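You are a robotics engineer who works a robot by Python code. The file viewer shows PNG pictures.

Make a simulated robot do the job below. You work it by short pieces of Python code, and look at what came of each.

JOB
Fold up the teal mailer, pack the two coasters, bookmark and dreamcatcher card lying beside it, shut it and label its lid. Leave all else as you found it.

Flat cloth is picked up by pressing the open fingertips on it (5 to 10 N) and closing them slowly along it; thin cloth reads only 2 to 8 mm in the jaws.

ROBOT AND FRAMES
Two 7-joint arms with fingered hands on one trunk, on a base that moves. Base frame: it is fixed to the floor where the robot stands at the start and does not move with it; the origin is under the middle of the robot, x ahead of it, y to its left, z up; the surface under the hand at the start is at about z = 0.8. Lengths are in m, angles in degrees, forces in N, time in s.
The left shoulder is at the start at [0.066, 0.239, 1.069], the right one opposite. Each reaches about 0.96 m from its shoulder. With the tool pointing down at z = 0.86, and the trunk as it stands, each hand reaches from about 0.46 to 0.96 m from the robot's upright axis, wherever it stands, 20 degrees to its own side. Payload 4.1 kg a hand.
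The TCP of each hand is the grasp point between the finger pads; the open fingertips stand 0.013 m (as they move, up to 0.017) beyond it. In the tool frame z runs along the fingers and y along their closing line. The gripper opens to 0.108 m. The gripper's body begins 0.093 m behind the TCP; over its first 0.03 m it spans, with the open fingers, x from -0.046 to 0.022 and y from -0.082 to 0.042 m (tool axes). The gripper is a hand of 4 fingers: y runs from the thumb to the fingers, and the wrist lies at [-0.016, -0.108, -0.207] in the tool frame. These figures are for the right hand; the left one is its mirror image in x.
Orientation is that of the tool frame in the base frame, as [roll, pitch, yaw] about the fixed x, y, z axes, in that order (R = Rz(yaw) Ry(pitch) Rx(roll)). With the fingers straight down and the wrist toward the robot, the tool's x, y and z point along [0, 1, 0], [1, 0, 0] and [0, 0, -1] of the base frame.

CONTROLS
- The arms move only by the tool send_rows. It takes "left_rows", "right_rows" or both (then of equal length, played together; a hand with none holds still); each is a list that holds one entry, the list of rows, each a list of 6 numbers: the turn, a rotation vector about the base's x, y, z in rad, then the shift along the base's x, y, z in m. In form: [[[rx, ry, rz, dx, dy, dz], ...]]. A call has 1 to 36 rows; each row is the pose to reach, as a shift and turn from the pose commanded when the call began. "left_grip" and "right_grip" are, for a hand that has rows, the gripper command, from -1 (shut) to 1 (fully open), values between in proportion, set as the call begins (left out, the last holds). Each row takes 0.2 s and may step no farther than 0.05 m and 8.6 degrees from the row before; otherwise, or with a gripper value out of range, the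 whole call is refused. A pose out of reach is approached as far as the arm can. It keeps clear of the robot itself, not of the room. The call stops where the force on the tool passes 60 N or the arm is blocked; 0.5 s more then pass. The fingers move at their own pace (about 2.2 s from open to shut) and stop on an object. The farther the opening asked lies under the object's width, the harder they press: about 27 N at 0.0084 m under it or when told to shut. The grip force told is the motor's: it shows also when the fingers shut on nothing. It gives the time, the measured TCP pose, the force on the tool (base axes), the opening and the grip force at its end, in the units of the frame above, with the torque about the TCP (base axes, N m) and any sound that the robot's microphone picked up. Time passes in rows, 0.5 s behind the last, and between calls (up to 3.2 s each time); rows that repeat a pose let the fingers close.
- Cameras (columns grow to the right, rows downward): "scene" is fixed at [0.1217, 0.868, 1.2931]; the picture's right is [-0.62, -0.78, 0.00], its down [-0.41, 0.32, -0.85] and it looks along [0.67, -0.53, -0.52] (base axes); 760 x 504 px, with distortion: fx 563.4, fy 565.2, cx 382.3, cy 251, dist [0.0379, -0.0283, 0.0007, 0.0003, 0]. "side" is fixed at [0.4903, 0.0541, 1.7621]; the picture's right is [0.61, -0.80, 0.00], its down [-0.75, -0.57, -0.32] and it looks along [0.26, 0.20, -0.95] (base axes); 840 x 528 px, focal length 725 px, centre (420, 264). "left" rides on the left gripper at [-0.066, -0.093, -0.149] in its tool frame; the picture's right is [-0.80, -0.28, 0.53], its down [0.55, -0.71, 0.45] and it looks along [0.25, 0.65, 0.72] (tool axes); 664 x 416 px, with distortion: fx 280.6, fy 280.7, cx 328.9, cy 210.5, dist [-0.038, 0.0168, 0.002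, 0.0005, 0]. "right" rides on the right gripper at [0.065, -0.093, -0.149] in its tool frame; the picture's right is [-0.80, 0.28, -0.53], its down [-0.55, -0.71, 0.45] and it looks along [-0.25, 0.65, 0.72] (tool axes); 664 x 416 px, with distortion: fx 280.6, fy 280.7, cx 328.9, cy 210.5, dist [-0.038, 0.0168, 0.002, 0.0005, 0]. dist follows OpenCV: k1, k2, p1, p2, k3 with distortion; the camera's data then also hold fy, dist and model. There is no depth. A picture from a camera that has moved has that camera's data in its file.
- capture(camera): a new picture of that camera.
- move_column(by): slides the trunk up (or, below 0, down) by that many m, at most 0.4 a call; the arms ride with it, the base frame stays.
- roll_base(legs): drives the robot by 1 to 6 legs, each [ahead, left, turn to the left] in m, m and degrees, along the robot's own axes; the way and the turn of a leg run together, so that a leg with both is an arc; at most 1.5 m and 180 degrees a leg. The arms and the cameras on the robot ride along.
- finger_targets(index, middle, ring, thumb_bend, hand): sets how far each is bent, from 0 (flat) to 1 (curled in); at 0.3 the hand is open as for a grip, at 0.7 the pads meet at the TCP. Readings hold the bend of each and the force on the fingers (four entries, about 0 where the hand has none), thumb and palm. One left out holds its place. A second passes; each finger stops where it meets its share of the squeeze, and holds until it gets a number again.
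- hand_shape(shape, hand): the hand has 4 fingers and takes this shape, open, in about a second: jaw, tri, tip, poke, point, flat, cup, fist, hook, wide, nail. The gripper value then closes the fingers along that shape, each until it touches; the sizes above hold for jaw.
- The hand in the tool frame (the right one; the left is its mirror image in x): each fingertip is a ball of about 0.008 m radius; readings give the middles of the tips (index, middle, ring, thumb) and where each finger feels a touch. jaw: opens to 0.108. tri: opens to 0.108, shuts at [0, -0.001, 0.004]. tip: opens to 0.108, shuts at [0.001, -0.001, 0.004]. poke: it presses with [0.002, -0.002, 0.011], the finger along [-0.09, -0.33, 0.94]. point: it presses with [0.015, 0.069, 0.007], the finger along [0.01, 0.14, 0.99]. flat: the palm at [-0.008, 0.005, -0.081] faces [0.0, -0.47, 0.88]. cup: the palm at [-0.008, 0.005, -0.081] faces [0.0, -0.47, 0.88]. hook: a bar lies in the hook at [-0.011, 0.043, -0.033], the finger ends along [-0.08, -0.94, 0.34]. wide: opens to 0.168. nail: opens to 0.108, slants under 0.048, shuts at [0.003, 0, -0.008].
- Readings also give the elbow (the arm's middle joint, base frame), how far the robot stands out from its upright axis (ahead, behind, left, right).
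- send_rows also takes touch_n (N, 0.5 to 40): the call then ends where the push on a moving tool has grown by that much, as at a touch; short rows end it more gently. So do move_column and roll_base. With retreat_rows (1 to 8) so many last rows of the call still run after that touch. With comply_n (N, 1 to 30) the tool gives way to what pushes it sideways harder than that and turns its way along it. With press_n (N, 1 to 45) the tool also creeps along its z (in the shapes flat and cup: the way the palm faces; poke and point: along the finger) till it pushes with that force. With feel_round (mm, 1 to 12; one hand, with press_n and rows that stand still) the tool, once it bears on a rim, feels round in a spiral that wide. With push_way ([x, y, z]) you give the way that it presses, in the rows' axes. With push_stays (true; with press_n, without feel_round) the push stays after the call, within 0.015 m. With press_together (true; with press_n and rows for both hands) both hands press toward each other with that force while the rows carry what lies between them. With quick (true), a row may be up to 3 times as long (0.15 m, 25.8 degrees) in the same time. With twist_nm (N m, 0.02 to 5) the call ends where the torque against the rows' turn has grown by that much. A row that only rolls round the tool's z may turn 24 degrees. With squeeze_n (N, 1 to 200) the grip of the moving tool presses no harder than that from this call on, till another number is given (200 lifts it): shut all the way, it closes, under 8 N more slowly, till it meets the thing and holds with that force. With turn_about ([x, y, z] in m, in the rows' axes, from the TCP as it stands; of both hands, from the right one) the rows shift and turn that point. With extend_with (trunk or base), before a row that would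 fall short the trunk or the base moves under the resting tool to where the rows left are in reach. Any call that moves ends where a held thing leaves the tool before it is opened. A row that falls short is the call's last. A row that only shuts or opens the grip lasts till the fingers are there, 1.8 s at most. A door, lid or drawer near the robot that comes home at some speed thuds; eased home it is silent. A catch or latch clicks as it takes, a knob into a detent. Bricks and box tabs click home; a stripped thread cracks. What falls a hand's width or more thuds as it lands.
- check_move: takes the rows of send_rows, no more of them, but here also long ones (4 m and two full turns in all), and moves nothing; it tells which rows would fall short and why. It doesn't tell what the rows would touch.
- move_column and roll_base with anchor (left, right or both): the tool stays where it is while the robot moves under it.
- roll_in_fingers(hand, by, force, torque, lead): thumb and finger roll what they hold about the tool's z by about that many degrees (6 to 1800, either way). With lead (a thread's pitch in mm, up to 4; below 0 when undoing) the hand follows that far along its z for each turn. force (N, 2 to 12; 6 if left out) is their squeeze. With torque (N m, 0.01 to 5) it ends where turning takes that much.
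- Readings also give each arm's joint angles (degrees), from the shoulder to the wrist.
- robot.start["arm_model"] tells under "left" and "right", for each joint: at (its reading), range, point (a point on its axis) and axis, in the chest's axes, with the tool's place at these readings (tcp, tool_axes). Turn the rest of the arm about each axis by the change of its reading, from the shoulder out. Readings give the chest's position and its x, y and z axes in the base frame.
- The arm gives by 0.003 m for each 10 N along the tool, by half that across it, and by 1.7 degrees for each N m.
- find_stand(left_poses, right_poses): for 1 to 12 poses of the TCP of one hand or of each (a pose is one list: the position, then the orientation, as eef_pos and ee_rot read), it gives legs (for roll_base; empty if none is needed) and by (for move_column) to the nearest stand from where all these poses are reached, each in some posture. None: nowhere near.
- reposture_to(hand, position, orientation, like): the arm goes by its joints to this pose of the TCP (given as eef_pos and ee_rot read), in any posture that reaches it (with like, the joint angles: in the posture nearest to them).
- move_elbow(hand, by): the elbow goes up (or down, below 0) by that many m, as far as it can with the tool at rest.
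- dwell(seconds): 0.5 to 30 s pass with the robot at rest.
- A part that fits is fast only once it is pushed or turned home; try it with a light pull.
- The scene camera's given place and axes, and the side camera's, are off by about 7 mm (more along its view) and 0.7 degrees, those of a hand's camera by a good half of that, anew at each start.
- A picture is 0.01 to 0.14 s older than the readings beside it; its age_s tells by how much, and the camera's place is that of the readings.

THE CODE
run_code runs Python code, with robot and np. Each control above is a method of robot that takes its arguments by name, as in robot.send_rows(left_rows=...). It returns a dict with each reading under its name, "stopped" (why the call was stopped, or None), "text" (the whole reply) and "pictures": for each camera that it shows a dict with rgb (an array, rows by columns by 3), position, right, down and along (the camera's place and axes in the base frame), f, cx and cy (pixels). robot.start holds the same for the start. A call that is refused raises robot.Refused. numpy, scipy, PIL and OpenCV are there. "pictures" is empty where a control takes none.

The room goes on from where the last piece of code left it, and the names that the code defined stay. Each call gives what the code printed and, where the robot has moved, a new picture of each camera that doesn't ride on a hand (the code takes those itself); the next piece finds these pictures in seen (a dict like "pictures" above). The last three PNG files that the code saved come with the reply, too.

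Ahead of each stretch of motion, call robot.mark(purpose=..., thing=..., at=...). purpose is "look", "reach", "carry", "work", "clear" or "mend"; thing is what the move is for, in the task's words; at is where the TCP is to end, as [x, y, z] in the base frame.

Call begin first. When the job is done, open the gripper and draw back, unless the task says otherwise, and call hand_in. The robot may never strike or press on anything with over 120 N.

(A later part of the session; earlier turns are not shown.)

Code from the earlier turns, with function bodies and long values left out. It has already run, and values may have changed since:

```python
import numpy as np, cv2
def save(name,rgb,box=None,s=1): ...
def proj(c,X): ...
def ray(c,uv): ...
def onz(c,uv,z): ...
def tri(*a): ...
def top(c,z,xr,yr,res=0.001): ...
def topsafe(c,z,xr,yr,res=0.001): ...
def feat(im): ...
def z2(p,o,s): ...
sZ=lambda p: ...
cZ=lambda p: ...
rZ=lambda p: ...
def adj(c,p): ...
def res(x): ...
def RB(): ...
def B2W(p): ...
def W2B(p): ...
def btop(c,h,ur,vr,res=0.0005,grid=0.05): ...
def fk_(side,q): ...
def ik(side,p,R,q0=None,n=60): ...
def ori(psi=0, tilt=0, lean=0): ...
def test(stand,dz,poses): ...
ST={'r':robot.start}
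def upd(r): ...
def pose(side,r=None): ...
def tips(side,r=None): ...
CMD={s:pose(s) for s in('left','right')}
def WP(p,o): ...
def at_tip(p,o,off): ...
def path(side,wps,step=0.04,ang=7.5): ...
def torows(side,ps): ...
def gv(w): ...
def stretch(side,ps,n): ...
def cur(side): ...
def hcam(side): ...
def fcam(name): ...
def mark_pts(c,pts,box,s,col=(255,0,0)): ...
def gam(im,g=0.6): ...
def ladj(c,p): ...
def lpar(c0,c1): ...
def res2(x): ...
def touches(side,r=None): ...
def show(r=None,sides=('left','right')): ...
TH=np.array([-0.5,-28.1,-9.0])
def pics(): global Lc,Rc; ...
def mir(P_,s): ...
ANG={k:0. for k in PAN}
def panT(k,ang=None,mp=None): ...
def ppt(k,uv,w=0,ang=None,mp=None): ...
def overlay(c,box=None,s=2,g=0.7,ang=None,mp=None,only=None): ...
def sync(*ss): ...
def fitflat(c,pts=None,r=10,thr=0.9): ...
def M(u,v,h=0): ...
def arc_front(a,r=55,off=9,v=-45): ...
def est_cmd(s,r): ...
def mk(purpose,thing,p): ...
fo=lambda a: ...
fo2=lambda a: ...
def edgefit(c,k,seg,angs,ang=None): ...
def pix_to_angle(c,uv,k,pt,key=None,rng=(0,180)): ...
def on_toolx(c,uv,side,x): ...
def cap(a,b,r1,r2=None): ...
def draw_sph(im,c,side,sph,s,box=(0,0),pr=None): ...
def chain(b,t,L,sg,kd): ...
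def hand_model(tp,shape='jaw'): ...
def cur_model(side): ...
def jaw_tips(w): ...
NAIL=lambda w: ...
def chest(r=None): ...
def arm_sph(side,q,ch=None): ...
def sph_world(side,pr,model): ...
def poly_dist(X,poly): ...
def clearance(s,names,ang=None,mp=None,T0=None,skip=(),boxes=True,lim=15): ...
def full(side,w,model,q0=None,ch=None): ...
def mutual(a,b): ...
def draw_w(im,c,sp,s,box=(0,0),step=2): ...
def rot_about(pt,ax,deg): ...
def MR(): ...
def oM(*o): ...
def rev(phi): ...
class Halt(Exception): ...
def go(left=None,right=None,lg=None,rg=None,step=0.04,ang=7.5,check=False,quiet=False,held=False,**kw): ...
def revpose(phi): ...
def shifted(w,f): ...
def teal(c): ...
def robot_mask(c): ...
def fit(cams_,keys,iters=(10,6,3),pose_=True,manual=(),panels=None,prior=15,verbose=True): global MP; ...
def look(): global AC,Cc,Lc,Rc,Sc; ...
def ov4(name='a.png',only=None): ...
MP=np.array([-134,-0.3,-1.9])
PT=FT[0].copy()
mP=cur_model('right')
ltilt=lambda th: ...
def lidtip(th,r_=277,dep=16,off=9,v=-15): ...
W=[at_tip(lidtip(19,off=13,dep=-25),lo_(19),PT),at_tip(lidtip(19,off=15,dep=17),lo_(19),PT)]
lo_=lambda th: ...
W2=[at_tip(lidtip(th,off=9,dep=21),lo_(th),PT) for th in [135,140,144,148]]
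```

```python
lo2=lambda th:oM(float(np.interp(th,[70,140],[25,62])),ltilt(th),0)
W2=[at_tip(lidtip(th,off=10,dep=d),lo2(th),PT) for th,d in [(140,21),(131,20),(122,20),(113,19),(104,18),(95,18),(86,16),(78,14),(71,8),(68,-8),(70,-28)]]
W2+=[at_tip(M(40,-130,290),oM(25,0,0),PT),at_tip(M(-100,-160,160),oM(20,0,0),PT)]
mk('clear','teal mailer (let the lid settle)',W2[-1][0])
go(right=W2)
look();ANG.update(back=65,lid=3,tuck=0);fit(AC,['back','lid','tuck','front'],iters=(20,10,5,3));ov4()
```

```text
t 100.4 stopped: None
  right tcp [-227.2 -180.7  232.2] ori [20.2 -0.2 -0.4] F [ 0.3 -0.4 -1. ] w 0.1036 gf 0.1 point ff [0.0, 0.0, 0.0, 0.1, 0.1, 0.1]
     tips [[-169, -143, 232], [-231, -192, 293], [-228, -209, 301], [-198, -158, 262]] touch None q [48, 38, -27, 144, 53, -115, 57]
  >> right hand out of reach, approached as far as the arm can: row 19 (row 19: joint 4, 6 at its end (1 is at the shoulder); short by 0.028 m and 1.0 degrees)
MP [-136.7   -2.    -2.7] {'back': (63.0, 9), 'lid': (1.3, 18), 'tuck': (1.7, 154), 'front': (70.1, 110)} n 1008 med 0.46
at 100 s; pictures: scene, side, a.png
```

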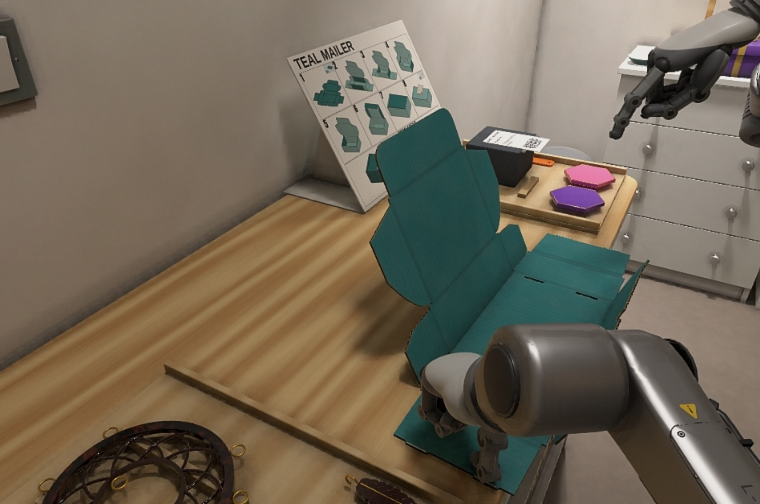

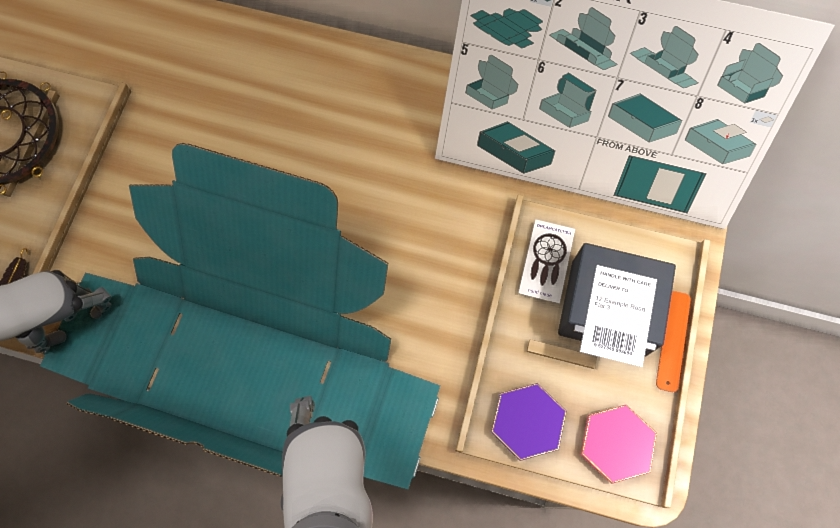

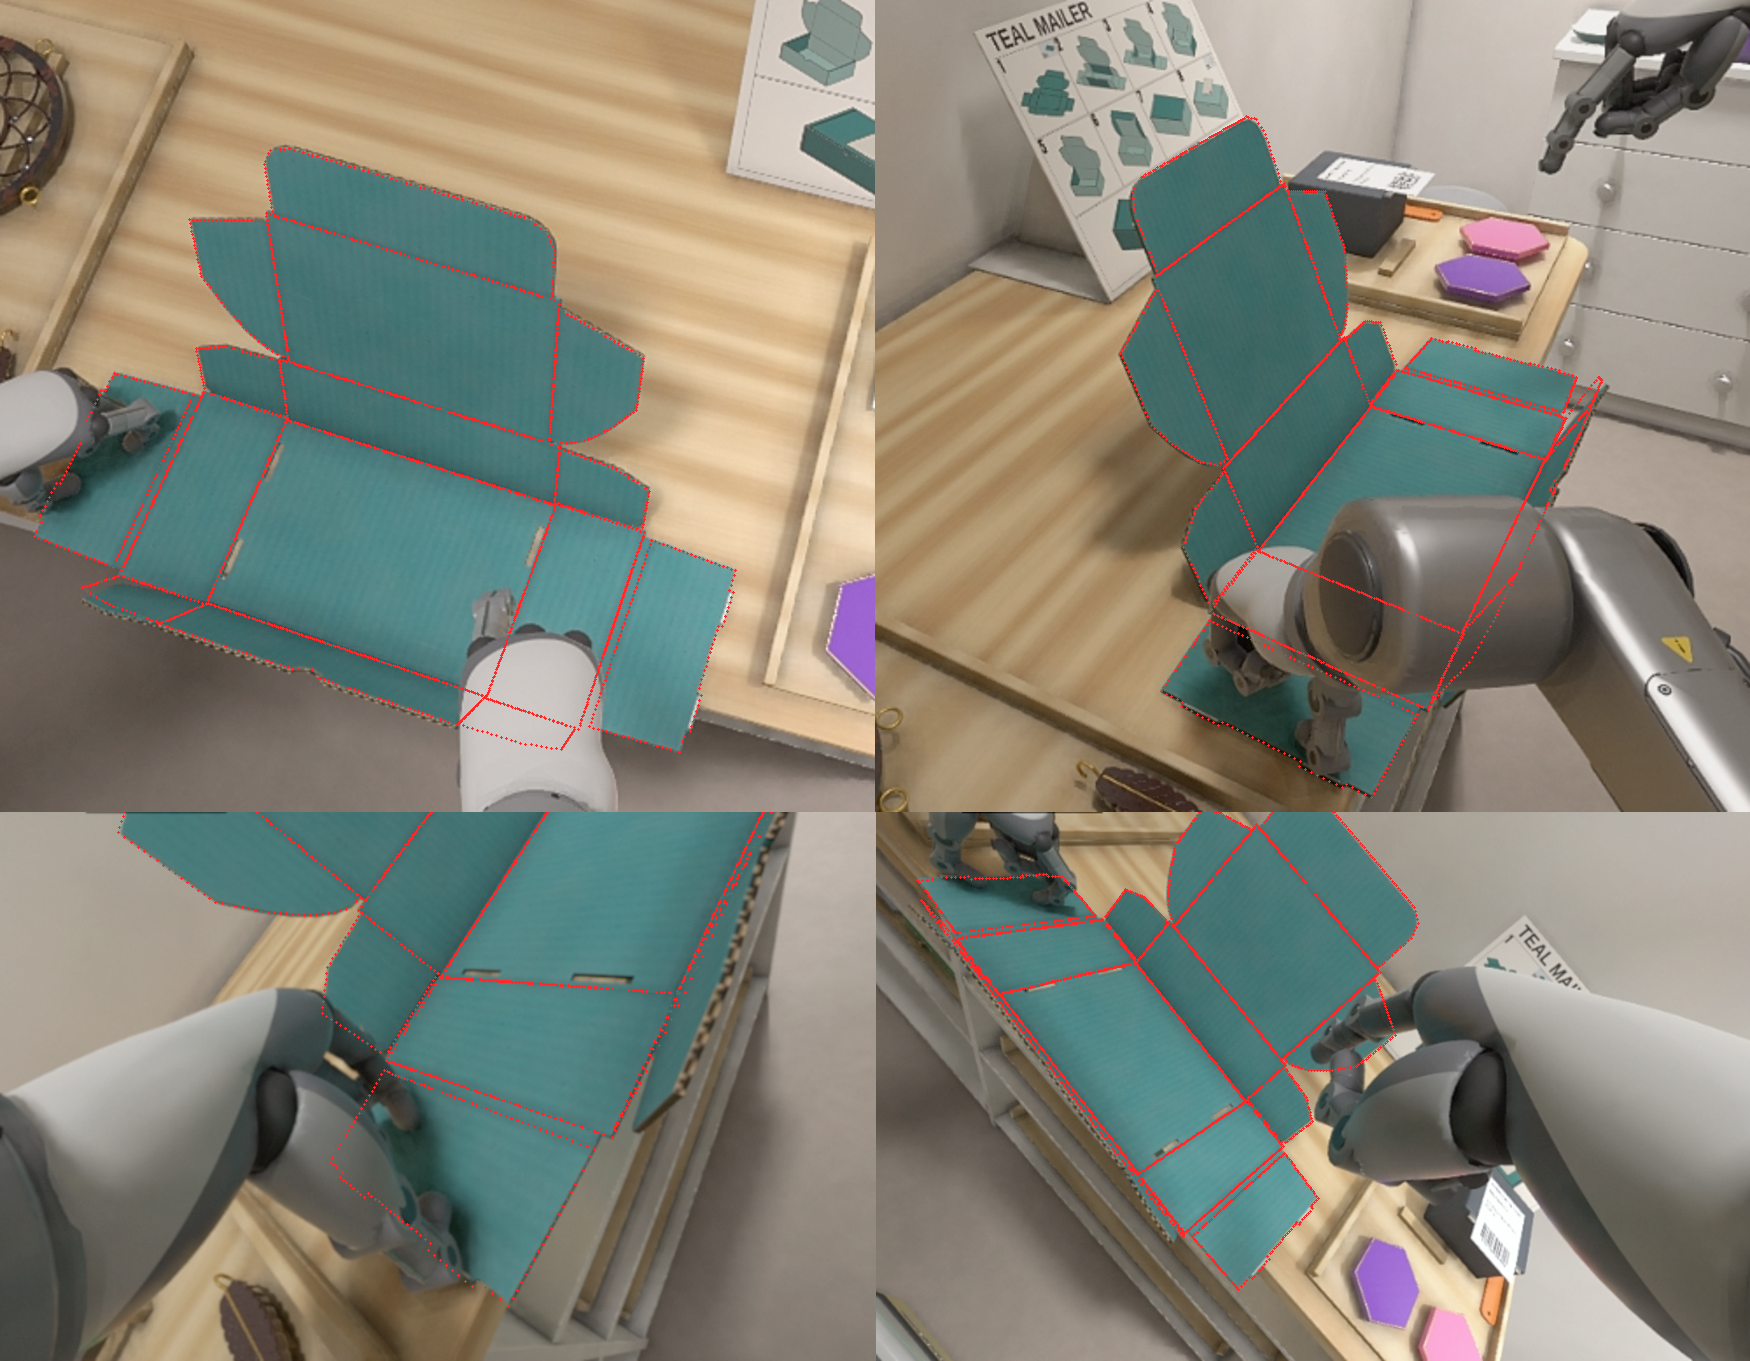

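```python
ANG.update(feL=-6,feR=-6,lid=1.5,tuck=1);fit(AC,['back','front','feL','feR','beL','beR'],iters=(6,4,3))
sync('right')
def Mcrease(b): return float(np.interp(b,[-30,0,19,55,90,135,145],[0,0,.3,.3,.21,.23,.4]))
def ear_tip(k,b,a=52,bb=32,off=9,alpha=None,kw=0.2):
    wall='front' if k[0]=='f' else 'back';s=1 if k[-1]=='L' else -1
    pt=((-74-bb) if wall=='front' else (74+bb),s*(110+a))
    an=dict(ANG);an[k]=b
    if alpha is None:
        F=Mcrease(b)*64/220/(a/1000);an[wall]=ANG[wall]+np.degrees(F*np.cos(np.radians(b))*bb/1000/kw)
    else: an[wall]=alpha
    return ppt(k,pt,-1.5-off,an)[0],an
def report(side,ws,model,ans,other=None,skip=(),lim=8,q0=None):
    q=q0
    for i,w in enumerate(ws):
        f=full(side,w,model,q);q=f[2]
        an=ans[i] if isinstance(ans,list) else ans
        print(i,np.round(w[0]).astype(int),clearance(f[0],f[1],an,skip=skip,lim=lim),mutual(f,other) if other else '',f[2].round().astype(int)[[3,5,6]],'SHORT %.3f'%f[3] if f[3]>0.002 else '')
mJw=hand_model(jaw_tips(108))
tJ=np.array(jaw_tips(108))*[-1,1,1];oJ=oM(-22,-22,0)
Jp=at_tip(M(-3,50,9),oJ,tJ[:2].mean(0))
print('J tips',[(MR().T@(Jp[0]+oJ@t-[MP[0],MP[1],0])).round() for t in tJ])
LJ=full('left',Jp,mJw);print(clearance(LJ[0],LJ[1],lim=10),LJ[2].round(),LJ[3])
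bs=[-8,10,30,50,70,90,110,125,137]
fe=[ear_tip('feR',b,alpha=87) for b in bs]
ofe=lambda b:oM(np.interp(b,[0,135],[50,90]),0,0)
report('right',[at_tip(p,ofe(b),PT) for (p,an),b in zip(fe,bs)],mP,[an for p,an in fe],LJ)
be=[ear_tip('beR',b,bb=28) for b in bs]
obe=lambda b:oM(np.interp(b,[0,135],[105,70]),np.interp(b,[0,60],[12,0]),np.interp(b,[0,60],[8,0]))
for p,an in be:an.update(feR=70,front=87)
print([round(an['back']) for p,an in be])
report('right',[at_tip(p,obe(b),PT) for (p,an),b in zip(be,bs)],mP,[an for p,an in be],LJ)
```

```text
MP [-136.7   -2.    -2.7] {'back': (63.0, 9), 'front': (70.0, 110), 'feL': (-5.7, 52), 'feR': (-5.3, 30), 'beL': (0.2, 70), 'beR': (-0.7, 63)} n 1071 med 0.49
J tips [array([-7., 41.,  9.]), array([ 1., 59.,  9.]), array([ 9., 75., 13.]), array([-105.,   98.,   56.])]
{'indextip/base': 2, 'middletip/base': 1, 'ringtip/base': 5, 'thumb/front': -1, 'thumbtip/front': -7, 'thumb/feL': 9, 'thumbtip/feL': 4, 'indextip/table': 5, 'middletip/table': 4, 'ringtip/table': 8} [ 43.  38. -47. 120.  51. -99.  47.] 0.00021178047778131785
0 [-274 -218   30] {'index/feR': 1, 'indextip/feR': 0} ('indextip', 'index', 200) [140 -85  10] 
1 [-254 -224   31] {'index/feR': 3, 'indextip/feR': 0} ('indextip', 'index', 197) [137 -84   6] 
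2 [-230 -225   32] {'index/feR': 4, 'indextip/feR': 0} ('indextip', 'index', 189) [132 -82  -1] 
3 [-206 -219   33] {'index/feR': 4, 'indextip/feR': 0} ('indextip', 'index', 176) [126 -81  -7] 
4 [-186 -208   34] {'index/feR': 5, 'indextip/feR': 0} ('indextip', 'index', 161) [121 -81 -14] 
5 [-171 -192   34] {'index/feR': 5, 'indextip/feR': 0} ('indextip', 'index', 143) [116 -81 -19] 
6 [-163 -174   34] {'index/feR': 5, 'indextip/feR': 0} ('indextip', 'index', 125) [113 -82 -24] 
7 [-161 -160   34] {'index/feR': 4, 'indextip/feR': 0} ('indextip', 'index', 112) [111 -83 -28] 
8 [-162 -149   33] {'index/feR': 4, 'indextip/feR': 0} ('indextip', 'index', 104) [110 -83 -30] 
[63, 70, 75, 72, 67, 63, 60, 57, 54]
0 [ -14 -229    0] {'index/beR': -8, 'indextip/beR': -6} ('indextip', 'index', 211) [ 21 -98 -94] SHORT 0.010
1 [ -34 -233   11] {'index/beR': -2, 'indextip/beR': -2} ('indextip', 'index', 205) [   4  -98 -101] SHORT 0.010
2 [ -60 -232   22] {'index/beR': 0, 'indextip/beR': 0} ('indextip', 'index', 194) [  4 -98 -97] SHORT 0.048
3 [ -79 -225   33] {'index/beR': 1, 'indextip/beR': 0} ('indextip', 'index', 181) [  4 -96 -92] SHORT 0.082
4 [ -93 -212   43] {'index/beR': 2, 'indextip/beR': 0} ('indextip', 'index', 165) [  4 -93 -88] SHORT 0.104
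5 [-101 -195   48] {'index/beR': 5, 'indextip/beR': 0} ('indextip', 'index', 147) [  4 -91 -83] SHORT 0.119
6 [-104 -176   50] {'indextip/beR': 0} ('indextip', 'index', 130) [  4 -89 -77] SHORT 0.129
7 [-103 -163   49] {'indextip/beR': 0} ('indextip', 'index', 120) [  4 -86 -72] SHORT 0.134
8 [ -99 -153   47] {'indextip/beR': 0} ('indextip', 'index', 115) [  4 -84 -69] SHORT 0.134
at 100 s; pictures: none, as the robot has not moved
```

```python
oJ=oM(-20,-19,0);Jp=at_tip(M(-9,40,9),oJ,tJ[:2].mean(0))
def loc(p): return (np.asarray(p,float)-[MP[0],MP[1],0])@MR()
print('J tips',[loc(Jp[0]+oJ@t).round() for t in tJ])
LJ=full('left',Jp,mJw);print(clearance(LJ[0],LJ[1],lim=10))
CMD['left']=est_cmd('left',ST['r']);p,R=cur('left')
mk('reach','teal mailer (hold the base and the front wall)',Jp[0])
hov=Jp[0]+[-70,0,105]
ofe=lambda b:oM(np.interp(b,[0,135],[68,92]),0,0)
rstart=at_tip(ear_tip('feR',-14,alpha=87,off=14)[0],ofe(0),PT)
go(left=[(p+[0,0,30],R),(p+[0,-15,100],ori(-30,-8,0)),(hov,oJ)],right=[(rstart[0]+[-35,-30,120],ofe(0))])
upd(robot.hand_shape(shape='jaw',hand='left'))
r=upd(robot.roll_base(legs=[[0.07,0,0]]));sync();show();print(W2B([*r['robot x, y, heading'][:2],0]),r['robot x, y, heading'])
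look();fit(AC,['back','front','feL','feR'],iters=(6,4,3));ov4()
```

```text
J tips [array([-13.,  31.,   9.]), array([-5., 49.,  9.]), array([ 2., 65., 13.]), array([-115.,   86.,   50.])]
{'indextip/base': 2, 'middletip/base': 1, 'ringtip/base': 5, 'thumb/front': -5, 'thumbtip/front': -2, 'indextip/table': 5, 'middletip/table': 4, 'ringtip/table': 8}
t 101.8 stopped: None
  left tcp [-129.2  225.7   19.8] ori [-37.2   1.8  -0.1] F [-0.7 -0.1  0. ] w 0.04 gf 0.1 nail ff [0.0, 0.1, 0.0, 0.0, 0.1, 0.1]
     tips [[-108, 209, 29], [-128, 237, 71], [-121, 252, 79], [-151, 244, 28]] touch None q [24, 59, -33, 119, 54, -60, 15]
  right tcp [-225.8 -181.6  225.8] ori [22.6 -0.4  0.1] F [0.6 0.1 0. ] w 0.1036 gf 0.1 point ff [0.0, 0.0, 0.1, 0.0, 0.0, 0.1]
     tips [[-170, -142, 225], [-228, -194, 286], [-225, -210, 294], [-198, -158, 255]] touch None q [46, 37, -24, 144, 53, -115, 53]
  >> right hand out of reach, approached as far as the arm can: row 1 (row 1: joint 4, 6 at its end (1 is at the shoulder); short by 0.009 m and 2.0 degrees)
t 104.5 stopped: None
  left tcp [-61.  224.3  21. ] ori [-37.3   1.8   0. ] F [-0.1 -0.4 -0.6] w 0.1027 gf 0.0 jaw ff [0.0, 0.0, 0.1, 0.1, 0.0, 0.0]
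     tips [[-17, 180, 19], [-6, 195, 19], [5, 208, 22], [-105, 268, 17]] touch None q [24, 59, -33, 119, 54, -60, 15]
  right tcp [-159.  -183.9  227.8] ori [22.6 -0.4 -0. ] F [-0.4  0.1  0.6] w 0.1036 gf 0.0 point ff [0.0, 0.0, 0.0, 0.0, 0.0, 0.0]
     tips [[-103, -144, 227], [-162, -196, 288], [-158, -212, 296], [-131, -160, 257]] touch None q [46, 37, -24, 144, 53, -115, 53]
[-0.66276898 -0.04341311 -0.8025    ] [0.0005, 0.1089, 21.1]
MP [-136.    -2.4   -2.9] {'back': (62.4, 5), 'front': (69.8, 101), 'feL': (-5.4, 30), 'feR': (-5.3, 37)} n 1031 med 0.45
at 105 s; pictures: scene, side, a.png
```

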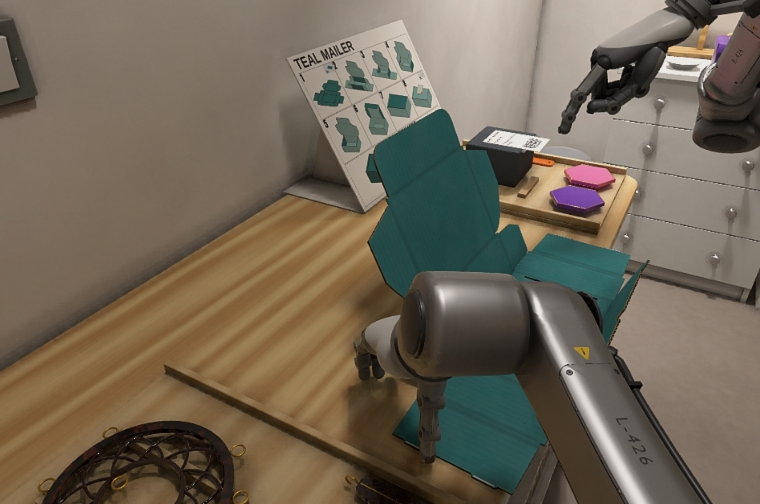

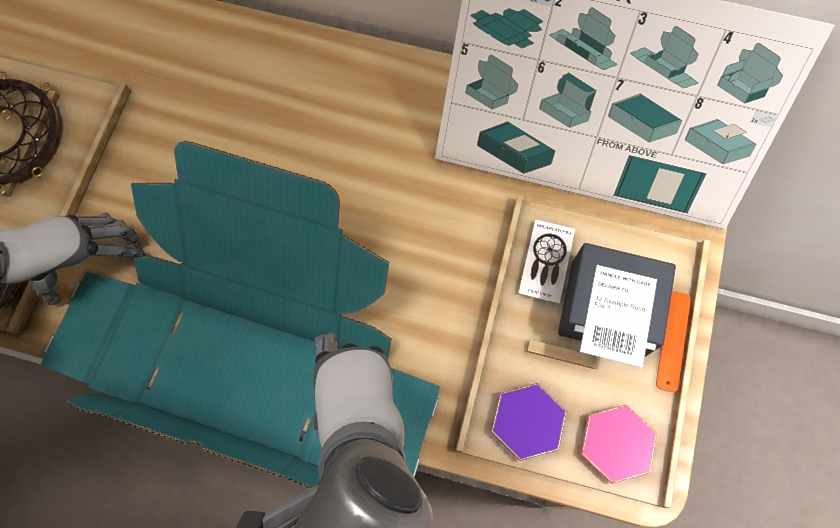

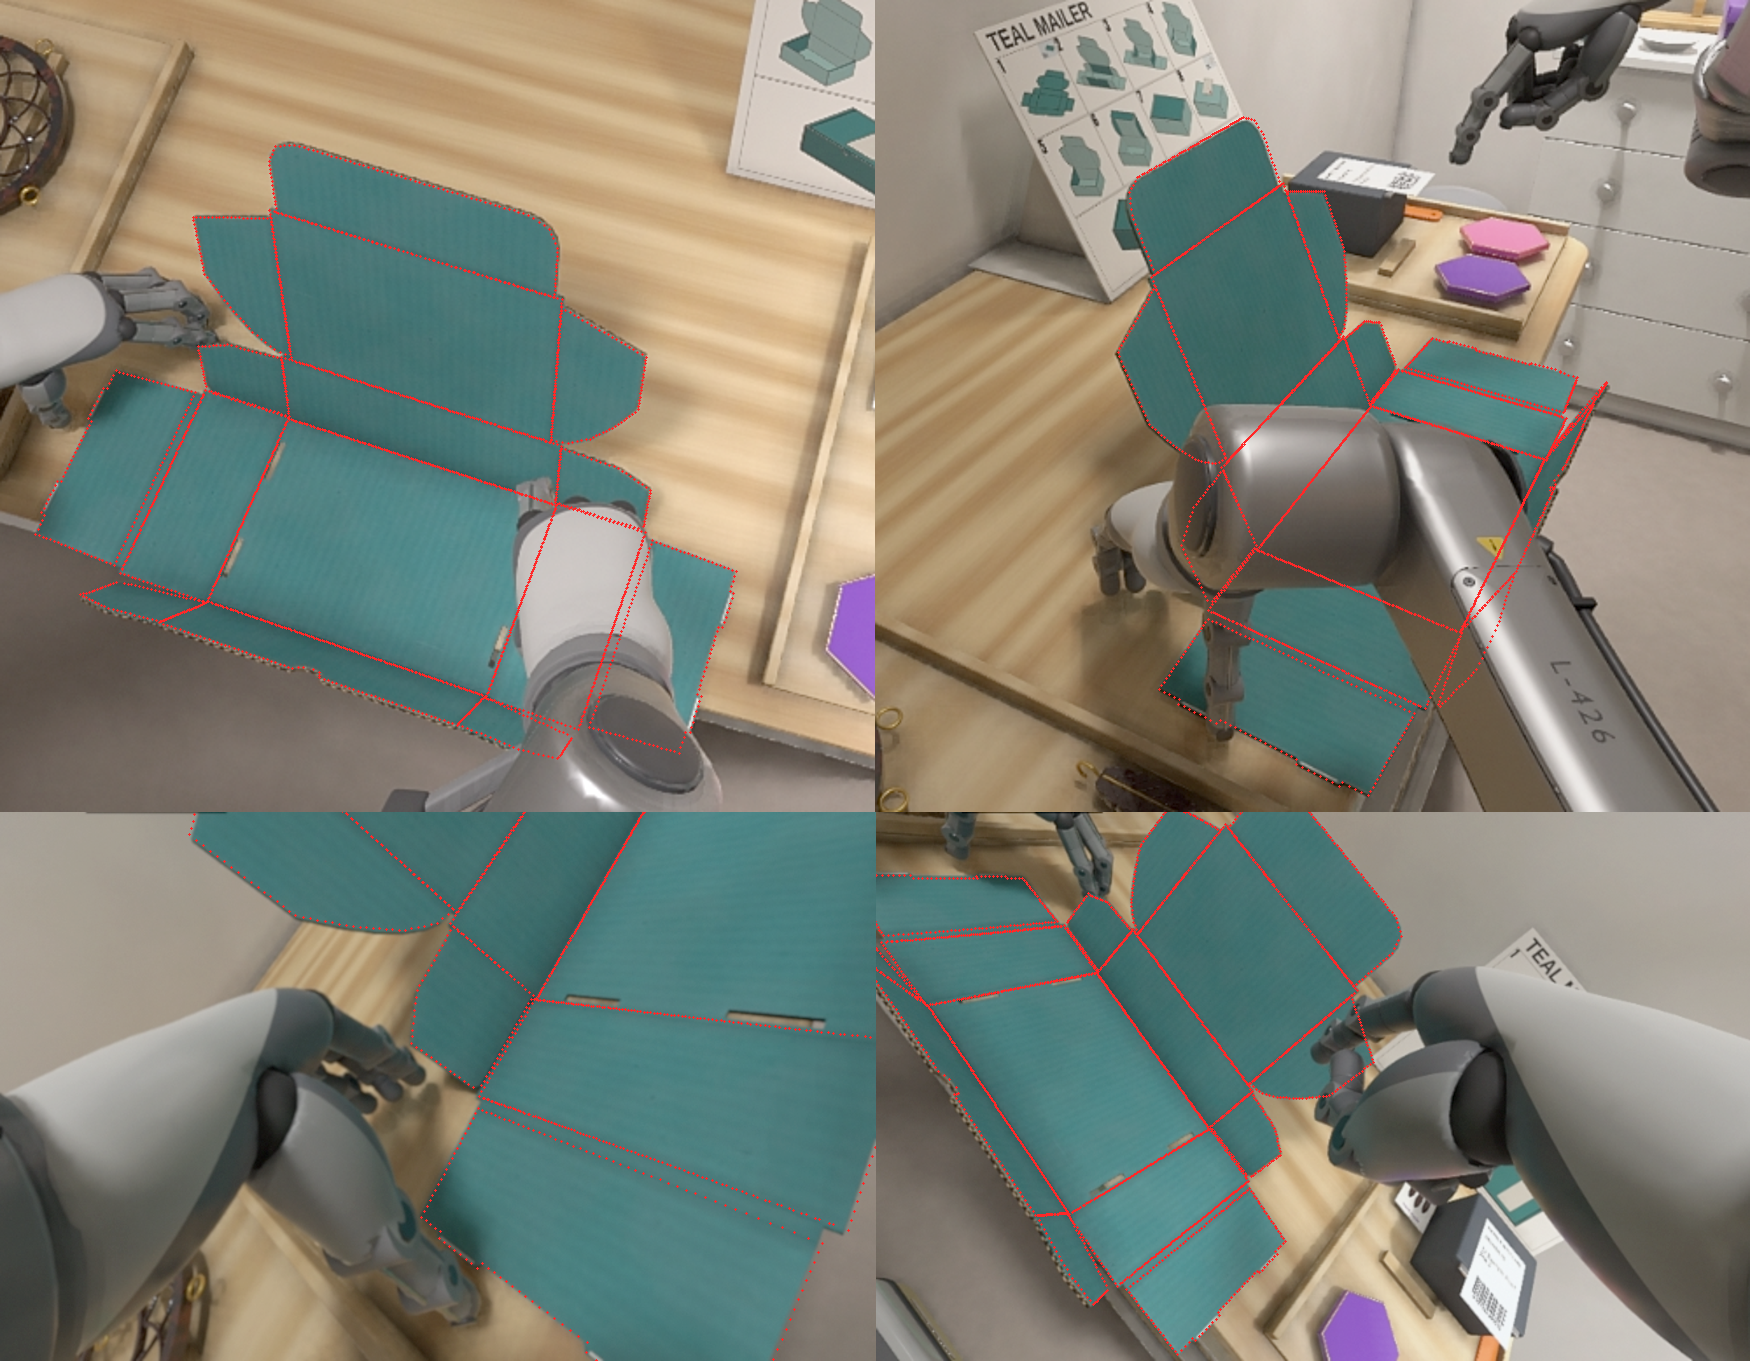

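```python
_go=go
def go(left=None,right=None,check=False,**kw):
    if check:return _go(left,right,check=True,**kw)
    ps={s:path(s,w,kw.get('step',0.04),kw.get('ang',7.5)) for s,w in(('left',left),('right',right)) if w}
    n=max(len(p) for p in ps.values())
    a={s+'_rows':[torows(s,stretch(s,p,min(n,36)))] for s,p in ps.items()}
    t=robot.check_move(**a)['text']
    if not t.startswith('every row is in reach'):
        print(t);raise Halt('not in reach, nothing moved')
    r=_go(left,right,**kw)
    if 'out of reach' in r['text']:
        show(r);sync();raise Halt('fell short')
    return r
mL=cur_model('left');p,R=cur('left')
for dz in (0,20,40,60,80):print(dz,clearance(sph_world('left',(p+[0,0,dz],R),mL),mL[1],lim=12))
cp,cR=chest()
tests={'fe0':at_tip(ear_tip('feR',-14,alpha=87,off=14)[0],oM(68,0,0),PT),'fe0b':at_tip(ear_tip('feR',-14,alpha=87,off=14)[0],oM(80,0,0),PT),
'be0':at_tip(ear_tip('beR',-10,bb=28)[0],oM(105,12,-10),PT),'hook':at_tip(M(-62,-245,-16),oM(65,35,0),TH),'p1top':at_tip(M(-30,-120,135),oM(50,10,0),TH),'p1end':at_tip(M(-30,-55,82),oM(20,5,0),TH),
'p2':at_tip(M(5,-55,72),oM(10,15,0),[1,50,4]),'p2b':at_tip(M(0,-100,30),oM(90,0,0),[1,0,4])}
for dz in(0,0.06,0.1):
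    print(dz,{k:(f[2].round().astype(int)[[3,5]].tolist(),round(f[3],3)) for k,w in tests.items() for f in [full('right',w,mP,[60,40,-60,110,50,-80,40],(cp+[0,0,dz],cR))]})
    print('   L',{k:(f[2].round().astype(int)[[3,5]].tolist(),round(f[3],3)) for k,w in {'J':Jp,'tuck':(M(70,30,255),oM(-10,0,0))}.items() for f in [full('left',w,mP,None,(cp+[0,0,dz],cR))]})
```

```text
0 {'index/beL': 2, 'indextip/beL': 3}
20 {'index/beL': 7, 'indextip/beL': 3}
40 {'indextip/beL': 11}
60 {}
80 {}
0 {'fe0': ([142, -113], np.float64(0.015)), 'fe0b': ([142, -49], np.float64(0.0)), 'be0': ([84, -63], np.float64(0.0)), 'hook': ([125, 4], np.float64(0.0)), 'p1top': ([139, -69], np.float64(0.0)), 'p1end': ([130, -95], np.float64(0.0)), 'p2': ([135, -104], np.float64(0.0)), 'p2b': ([120, -57], np.float64(0.0))}
   L {'J': ([135, -104], np.float64(0.0)), 'tuck': ([126, -108], np.float64(0.0))}
0.06 {'fe0': ([140, -47], np.float64(0.0)), 'fe0b': ([137, -45], np.float64(0.0)), 'be0': ([77, -61], np.float64(0.0)), 'hook': ([116, 9], np.float64(0.0)), 'p1top': ([135, -63], np.float64(0.0)), 'p1end': ([125, -88], np.float64(0.0)), 'p2': ([128, -96], np.float64(0.0)), 'p2b': ([115, -52], np.float64(0.0))}
   L {'J': ([129, -98], np.float64(0.0)), 'tuck': ([126, -105], np.float64(0.0))}
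0.1 {'fe0': ([135, -44], np.float64(0.0)), 'fe0b': ([132, -41], np.float64(0.0)), 'be0': ([71, -60], np.float64(0.0)), 'hook': ([110, 13], np.float64(0.0)), 'p1top': ([132, -59], np.float64(0.0)), 'p1end': ([121, -84], np.float64(0.0)), 'p2': ([123, -90], np.float64(0.0)), 'p2b': ([111, -48], np.float64(0.0))}
   L {'J': ([125, -94], np.float64(0.0)), 'tuck': ([125, -102], np.float64(0.0))}
at 105 s; pictures: none, as the robot has not moved
```

```python
r=upd(robot.move_column(by=0.10));sync();show()
oJ=oM(-20,-19,0);Jp=at_tip(M(-12,40,9),oJ,tJ[:2].mean(0))
ofe=lambda b:oM(np.interp(b,[0,135],[72,92]),0,0)
rstart=at_tip(ear_tip('feR',-14,alpha=70,off=16)[0],ofe(0),PT)
p,R=cur('left')
Lw=[(p+[-50,-10,0],R),(Jp[0]+[-4,0,75],oJ),(Jp[0]+[-4,0,30],oJ),(Jp[0]+[0,0,5],oJ)]
Rw=[(rstart[0]+[10,-30,110],ofe(0)),(rstart[0]+[-8,0,50],ofe(0)),rstart]
ws=[(W2B(a)*1000,RB().T@b) for a,b in path('left',Lw)];report('left',ws,mL,ANG,lim=4)
ws=[(W2B(a)*1000,RB().T@b) for a,b in path('right',Rw)];report('right',ws,mP,ANG,lim=4)
go(left=Lw,right=Rw,check=True)
```

```text
t 106.3 stopped: None
  left tcp [-58.6 224.4 120. ] ori [-37.3   1.8  -0.1] F [-0.8 -0.  -0.6] w 0.1027 gf 0.0 jaw ff [0.1, 0.0, 0.1, 0.0, 0.1, 0.0]
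     tips [[-15, 180, 118], [-3, 195, 118], [8, 208, 121], [-102, 268, 116]] touch None q [24, 59, -33, 119, 54, -60, 15]
  right tcp [-157.4 -184.1  325.5] ori [22.6 -0.5  0.1] F [1.2 0.4 0.4] w 0.1036 gf 0.0 point ff [0.0, 0.1, 0.1, 0.0, 0.1, 0.1]
     tips [[-101, -144, 325], [-160, -196, 386], [-156, -213, 394], [-129, -161, 355]] touch None q [46, 37, -24, 144, 53, -115, 53]
0 [-84 219 120] {}  [123 -60  17] 
1 [-109  214  120] {}  [127 -60  20] 
2 [-127  183  118] {}  [130 -69  28] 
3 [-146  153  115] {}  [133 -78  35] 
4 [-165  122  113] {}  [134 -87  42] 
5 [-184   91  110] {}  [134 -95  49] 
6 [-202   60  108] {}  [ 134 -102   55] 
7 [-202   60   85] {}  [ 132 -100   54] 
8 [-202   60   63] {}  [130 -97  53] 
9 [-198   60   38] {'thumb/front': 1, 'thumbtip/front': 1}  [126 -93  52] 
0 [-172 -194  297] {}  [ 142 -113   41] SHORT 0.016
1 [-186 -204  269] {}  [ 142 -113   28] SHORT 0.021
2 [-201 -213  241] {}  [ 142 -113   16] SHORT 0.023
3 [-215 -223  213] {}  [ 142 -113    5] SHORT 0.023
4 [-229 -233  185] {}  [ 142 -113   -6] SHORT 0.019
5 [-244 -243  157] {}  [ 142 -113  -17] SHORT 0.013
6 [-258 -252  129] {}  [ 142 -113  -26] SHORT 0.005
7 [-267 -237   99] {}  [ 142 -109  -30] 
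8 [-276 -222   69] {}  [ 140 -105  -33] 
9 [-272 -222   44] {}  [ 137 -102  -37] 
10 [-268 -222   19] {}  [133 -98 -40] 
11 rows: right hand would fall short: row 1, 2, 3, 4, 5, 6, 7, 8, 9, 10 (row 1: joint 4, 6 at its end (1 is at the shoulder); short by 0.031 m and 6.0 degrees; another posture of the arm reaches the last pose; with extend_with the robot looks for a place from which the rows are in reach)
at 106 s; pictures: scene, side
```

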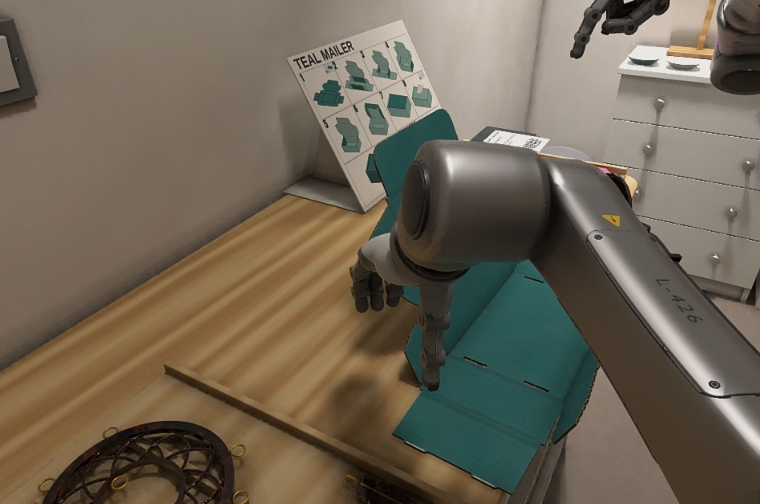

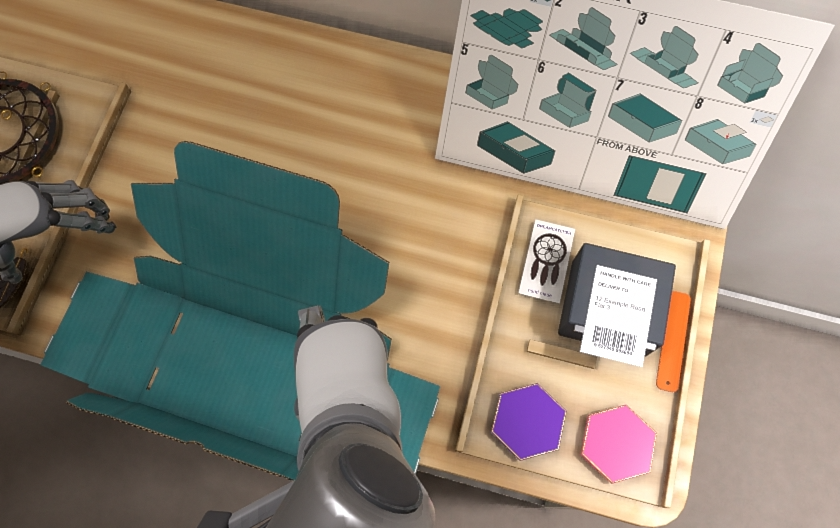

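```python
LJ=full('left',Jp,mJw)
ANG['front']=70
bs=[0,12,25,40,55,70,85,100,115,127,139]
be=[ear_tip('beR',b,a=54,bb=28,off=8.5) for b in bs]
obe=lambda b:oM(np.interp(b,[0,135],[108,78]),np.interp(b,[0,70],[20,0]),np.interp(b,[0,70],[14,0]))
Wb=[at_tip(p,obe(b),PT) for (p,an),b in zip(be,bs)]
p0b=ear_tip('beR',0,a=54,bb=28,off=19,alpha=ANG['back'])[0]
Rw=[at_tip(M(30,-215,200),oM(65,8,5),PT),at_tip(p0b+[3,-55,45],obe(0),PT),at_tip(p0b,obe(0),PT)]
ws=[(W2B(a)*1000,RB().T@b) for a,b in path('right',Rw)];report('right',ws,mP,ANG,lim=10)
print([round(an['back']) for p,an in be],[loc(p).round() for p,an in be])
report('right',Wb,mP,[an for p,an in be],LJ,q0=full('right',ws[-1],mP)[2])
go(right=Rw+Wb,check=True);go(left=Lw,right=Rw,check=True)
```

```text
0 [-154 -201  303] {}  [ 142 -113   38] SHORT 0.003
1 [-151 -218  280] {}  [ 141 -106   28] 
2 [-147 -235  257] {}  [ 138 -100   17] 
3 [-144 -252  234] {}  [135 -95   6] 
4 [-140 -269  211] {}  [130 -92  -5] 
5 [-137 -286  188] {}  [125 -90 -17] 
6 [-118 -285  166] {}  [116 -90 -26] 
7 [-100 -285  144] {}  [106 -91 -36] 
8 [ -81 -285  122] {}  [ 96 -94 -45] 
9 [ -62 -285   99] {}  [ 83 -97 -56] 
10 [ -44 -285   77] {}  [  68 -101  -67] 
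11 [ -25 -285   55] {}  [  47 -105  -82] 
12 [  -7 -285   33] {}  [  21 -106 -101] SHORT 0.019
13 [  -8 -257   10] {'indextip/beR': 6}  [  21 -103 -101] SHORT 0.021
14 [ -10 -230  -12] {'index/beR': 8, 'indextip/beR': 8, 'wrist/disp': 5, 'arm/disp': 8}  [  15 -100 -104] SHORT 0.025
[62, 70, 74, 72, 70, 66, 63, 61, 58, 57, 53] [array([  96., -164.,   20.]), array([  82., -165.,   27.]), array([  68., -163.,   31.]), array([  57., -158.,   35.]), array([  48., -149.,   40.]), array([  42., -138.,   45.]), array([  39., -125.,   49.]), array([  40., -110.,   51.]), array([ 43., -96.,  52.]), array([ 48., -85.,  50.]), array([ 57., -76.,  48.])]
0 [ -19 -229   -7] {'index/beR': -2, 'indextip/beR': -2, 'arm/disp': 7} ('indextip', 'index', 208) [  21 -101 -101] SHORT 0.016
1 [ -35 -232    4] {'index/beR': 1, 'indextip/beR': -1} ('indextip', 'index', 201) [   4  -99 -109] SHORT 0.007
2 [ -51 -233   12] {'index/beR': 2, 'indextip/beR': -1} ('indextip', 'index', 194) [   4  -98 -107] SHORT 0.036
3 [ -66 -229   22] {'index/beR': 2, 'indextip/beR': -1} ('arm', 'cam', 177) [  39 -109 -122] SHORT 0.056
4 [ -79 -222   33] {'index/beR': 2, 'indextip/beR': 0} ('arm', 'cam', 97) [  72 -108 -133] 
5 [ -88 -212   44] {'index/beR': 2, 'indextip/beR': 0} ('arm', 'wrist', 110) [  79  -97 -140] 
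6 [ -94 -199   48] {'index/beR': 4, 'indextip/beR': 0} ('arm', 'wrist', 118) [  82  -93 -140] 
7 [ -97 -185   50] {'index/beR': 6, 'indextip/beR': 0} ('arm', 'wrist', 126) [  84  -89 -139] 
8 [ -96 -171   51] {'indextip/beR': 0} ('indextip', 'index', 121) [  86  -85 -137] 
9 [ -94 -161   50] {'indextip/beR': 0} ('indextip', 'index', 114) [  86  -82 -136] 
10 [ -87 -152   48] {'indextip/beR': -1} ('indextip', 'middle', 110) [  85  -80 -134] 
26 rows: right hand would fall short: row 13, 14, 15, 16 (row 13: the arm is stretched; short by 0.016 m and 4.0 degrees; another posture of the arm reaches the last pose; with extend_with the robot looks for a place from which the rows are in reach)
15 rows: right hand would fall short: row 13, 14, 15 (row 13: the arm is stretched; short by 0.016 m and 4.0 degrees; the last pose is in reach with the trunk moved by -0.1 m; with extend_with the robot looks for a place from which the rows are in reach)
at 106 s; pictures: scene, side
```

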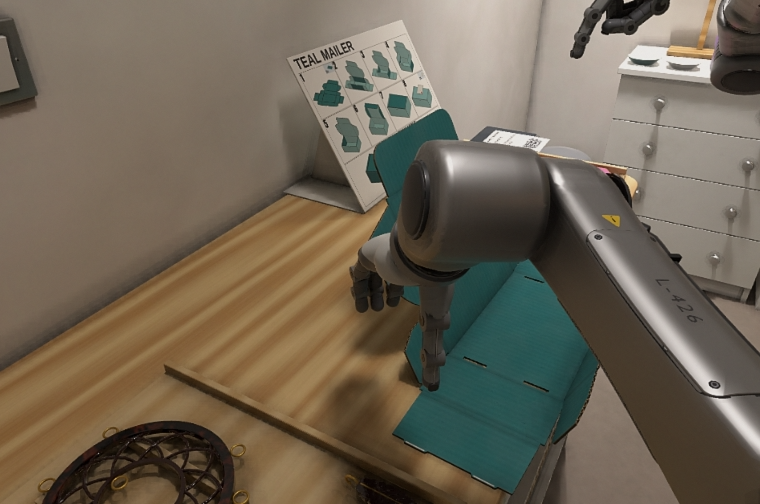

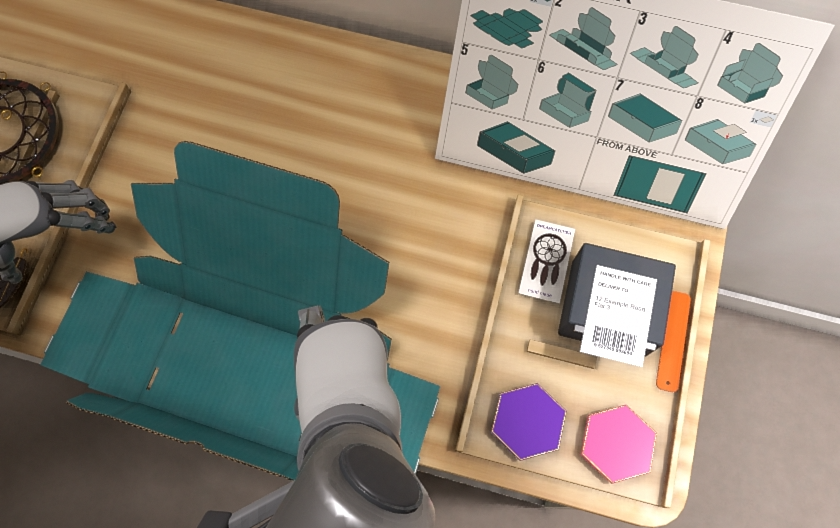

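```python
be=[ear_tip('beR',b,a=np.interp(b,[0,60],[58,53]),bb=32,off=np.interp(b,[0,40],[12,8.5])) for b in bs]
obe=lambda b:oM(np.interp(b,[0,135],[102,78]),np.interp(b,[0,70],[12,0]),np.interp(b,[0,70],[4,0]))
Wb=[at_tip(p,obe(b),PT) for (p,an),b in zip(be,bs)]
p0b=ear_tip('beR',0,a=58,bb=32,off=21,alpha=ANG['back'])[0]
Rw=[at_tip(M(35,-215,200),oM(62,6,2),PT),at_tip(p0b+[0,-45,45],obe(0),PT),at_tip(p0b,obe(0),PT)]
ws=[(W2B(a)*1000,RB().T@b) for a,b in path('right',Rw)];report('right',ws,mP,ANG,lim=12)
report('right',Wb,mP,[an for p,an in be],LJ,q0=[60,40,-60,70,90,-80,-60])
go(right=Rw+Wb,check=True);go(left=Lw,right=Rw,check=True)
```

```text
0 [-153 -204  299] {}  [ 142 -113   36] 
1 [-149 -225  272] {}  [ 140 -105   24] 
2 [-144 -245  245] {}  [137 -98  12] 
3 [-140 -265  218] {}  [133 -93   0] 
4 [-135 -285  191] {}  [128 -90 -13] 
5 [-115 -285  167] {}  [120 -89 -23] 
6 [ -94 -285  143] {}  [111 -89 -33] 
7 [ -73 -285  119] {}  [101 -89 -44] 
8 [ -53 -285   95] {}  [ 90 -91 -55] 
9 [ -32 -285   71] {}  [ 77 -94 -67] 
10 [ -11 -285   47] {}  [ 61 -97 -80] 
11 [ -11 -263   24] {'indextip/beR': 6}  [ 59 -94 -81] 
12 [ -11 -240    2] {'index/beR': 3, 'indextip/beR': 5}  [ 56 -92 -83] 
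0 [ -19 -240    6] {'index/beR': -3, 'indextip/beR': -3} ('indextip', 'index', 213) [ 60 -77 -83] 
1 [ -38 -241   17] {'index/beR': -1, 'indextip/beR': -1} ('indextip', 'index', 205) [ 73 -72 -75] 
2 [ -56 -238   24] {'index/beR': 1, 'indextip/beR': 1} ('indextip', 'index', 196) [ 83 -67 -67] 
3 [ -71 -232   31] {'index/beR': 0, 'indextip/beR': 0} ('indextip', 'index', 184) [ 92 -62 -58] 
4 [ -82 -223   39] {'index/beR': 1, 'indextip/beR': -1} ('indextip', 'index', 172) [ 98 -59 -49] 
5 [ -89 -212   47] {'index/beR': 2, 'indextip/beR': -1} ('indextip', 'index', 159) [104 -57 -40] 
6 [ -94 -199   51] {'index/beR': 4, 'indextip/beR': -1} ('indextip', 'index', 146) [106 -56 -33] 
7 [ -95 -186   54] {'index/beR': 6, 'indextip/beR': -1} ('indextip', 'index', 134) [108 -55 -28] 
8 [ -94 -172   54] {'indextip/beR': 0} ('indextip', 'index', 123) [109 -55 -22] 
9 [ -91 -162   53] {'indextip/beR': 0} ('indextip', 'index', 116) [108 -54 -18] 
10 [ -83 -153   51] {'indextip/beR': -1} ('indextip', 'middle', 112) [107 -54 -17] 
24 rows: every row is in reach
13 rows: every row is in reach
at 106 s; pictures: scene, side
```

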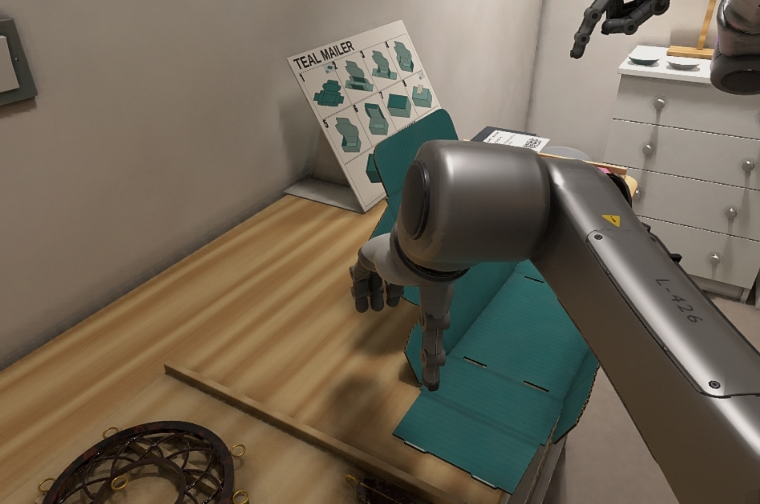

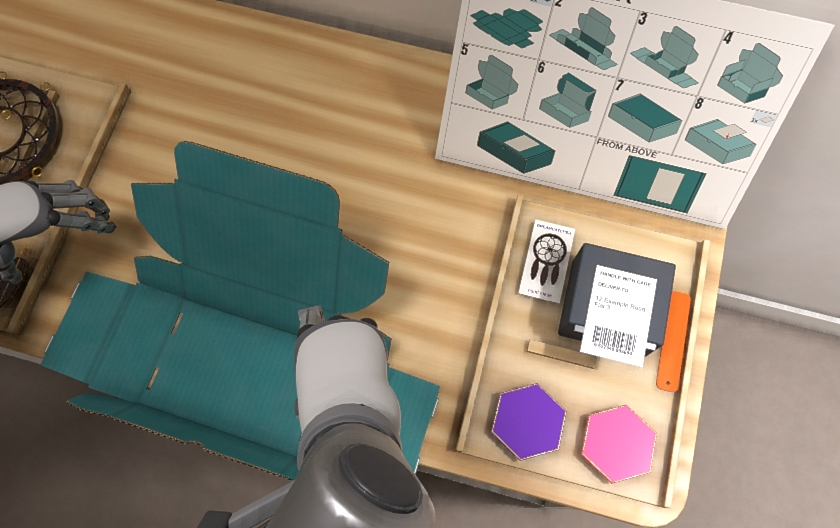

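```python
mk('reach','teal mailer (base, front wall and back right ear)',Rw[-1][0])
go(left=Lw,right=Rw)
p,R=cur('left')
mk('work','teal mailer (hold the base, front wall upright)',Jp[0])
go(left=[(p+[0,0,-4],R),(p+[0,0,-6],R),(p+[0,0,-6],R),(p+[0,0,-6],R)],press_n=14,push_way=[0,0,-1])
r=upd(robot.finger_targets(thumb_bend=0.52,hand='left'));show(sides=('left',));print(r['left_bend'],loc(tips('left')).round())
look();ANG['front']=85;fit(AC,['back','front'],iters=(10,6,3));ov4()
```

```text
t 109.8 stopped: None
  left tcp [-198.8   60.4   37.4] ori [-22.8 -18.9   0.1] F [-0.3 -0.2  0.4] w 0.1027 gf 0.0 jaw ff [0.1, 0.0, 0.0, 0.1, 0.1, 0.1]
     tips [[-150, 30, 14], [-143, 47, 13], [-134, 63, 16], [-250, 90, 56]] touch None q [28, 37, -56, 127, 30, -94, 52]
  right tcp [ -12.6 -240.8    2.4] ori [99.1 12.3  4.1] F [ 0.5  0.6 -0.4] w 0.1036 gf 0.0 point ff [0.0, 0.0, 0.0, 0.1, 0.1, 0.1]
     tips [[-38, -178, 17], [5, -258, 59], [22, -260, 65], [-26, -215, 40]] touch None q [45, 28, -27, 58, 92, -88, -82]
t 111.1 stopped: None
  left tcp [-197.    59.9   30.2] ori [-22.6 -17.3   0.4] F [ 0.1  0.2 14.4] w 0.1013 gf 0.1 jaw ff [0.1, 13.9, 0.0, 0.0, 0.5, 0.1]
     tips [[-148, 29, 8], [-143, 48, 8], [-132, 62, 11], [-249, 90, 48]] touch [None, [-142.1, 48.6, 1.4], None, [-232.0, 82.6, 62.3]] q [27, 36, -56, 126, 28, -92, 52]
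t 112.5 stopped: None
  left tcp [-197.7   60.8   30.8] ori [-22.6 -17.2   0.4] F [-2.2  1.  15.9] w 0.0799 gf 7.7 fingers ff [0.1, 15.6, 0.1, 0.1, 0.2, 0.1]
     tips [[-148, 30, 9], [-143, 50, 9], [-132, 63, 12], [-227, 76, 38]] touch [None, [-142.8, 50.7, 0.3], None, None] q [27, 37, -56, 126, 27, -92, 52]
[0.31, 0.32, 0.3, 0.53] [[-14.  32.   9.]
 [-10.  51.   9.]
 [  0.  65.  12.]
 [-95.  73.  38.]]
MP [-136.5   -2.4   -2.9] {'back': (62.2, 17), 'front': (84.3, 96)} n 1063 med 0.54
at 113 s; pictures: scene, side, a.png
```

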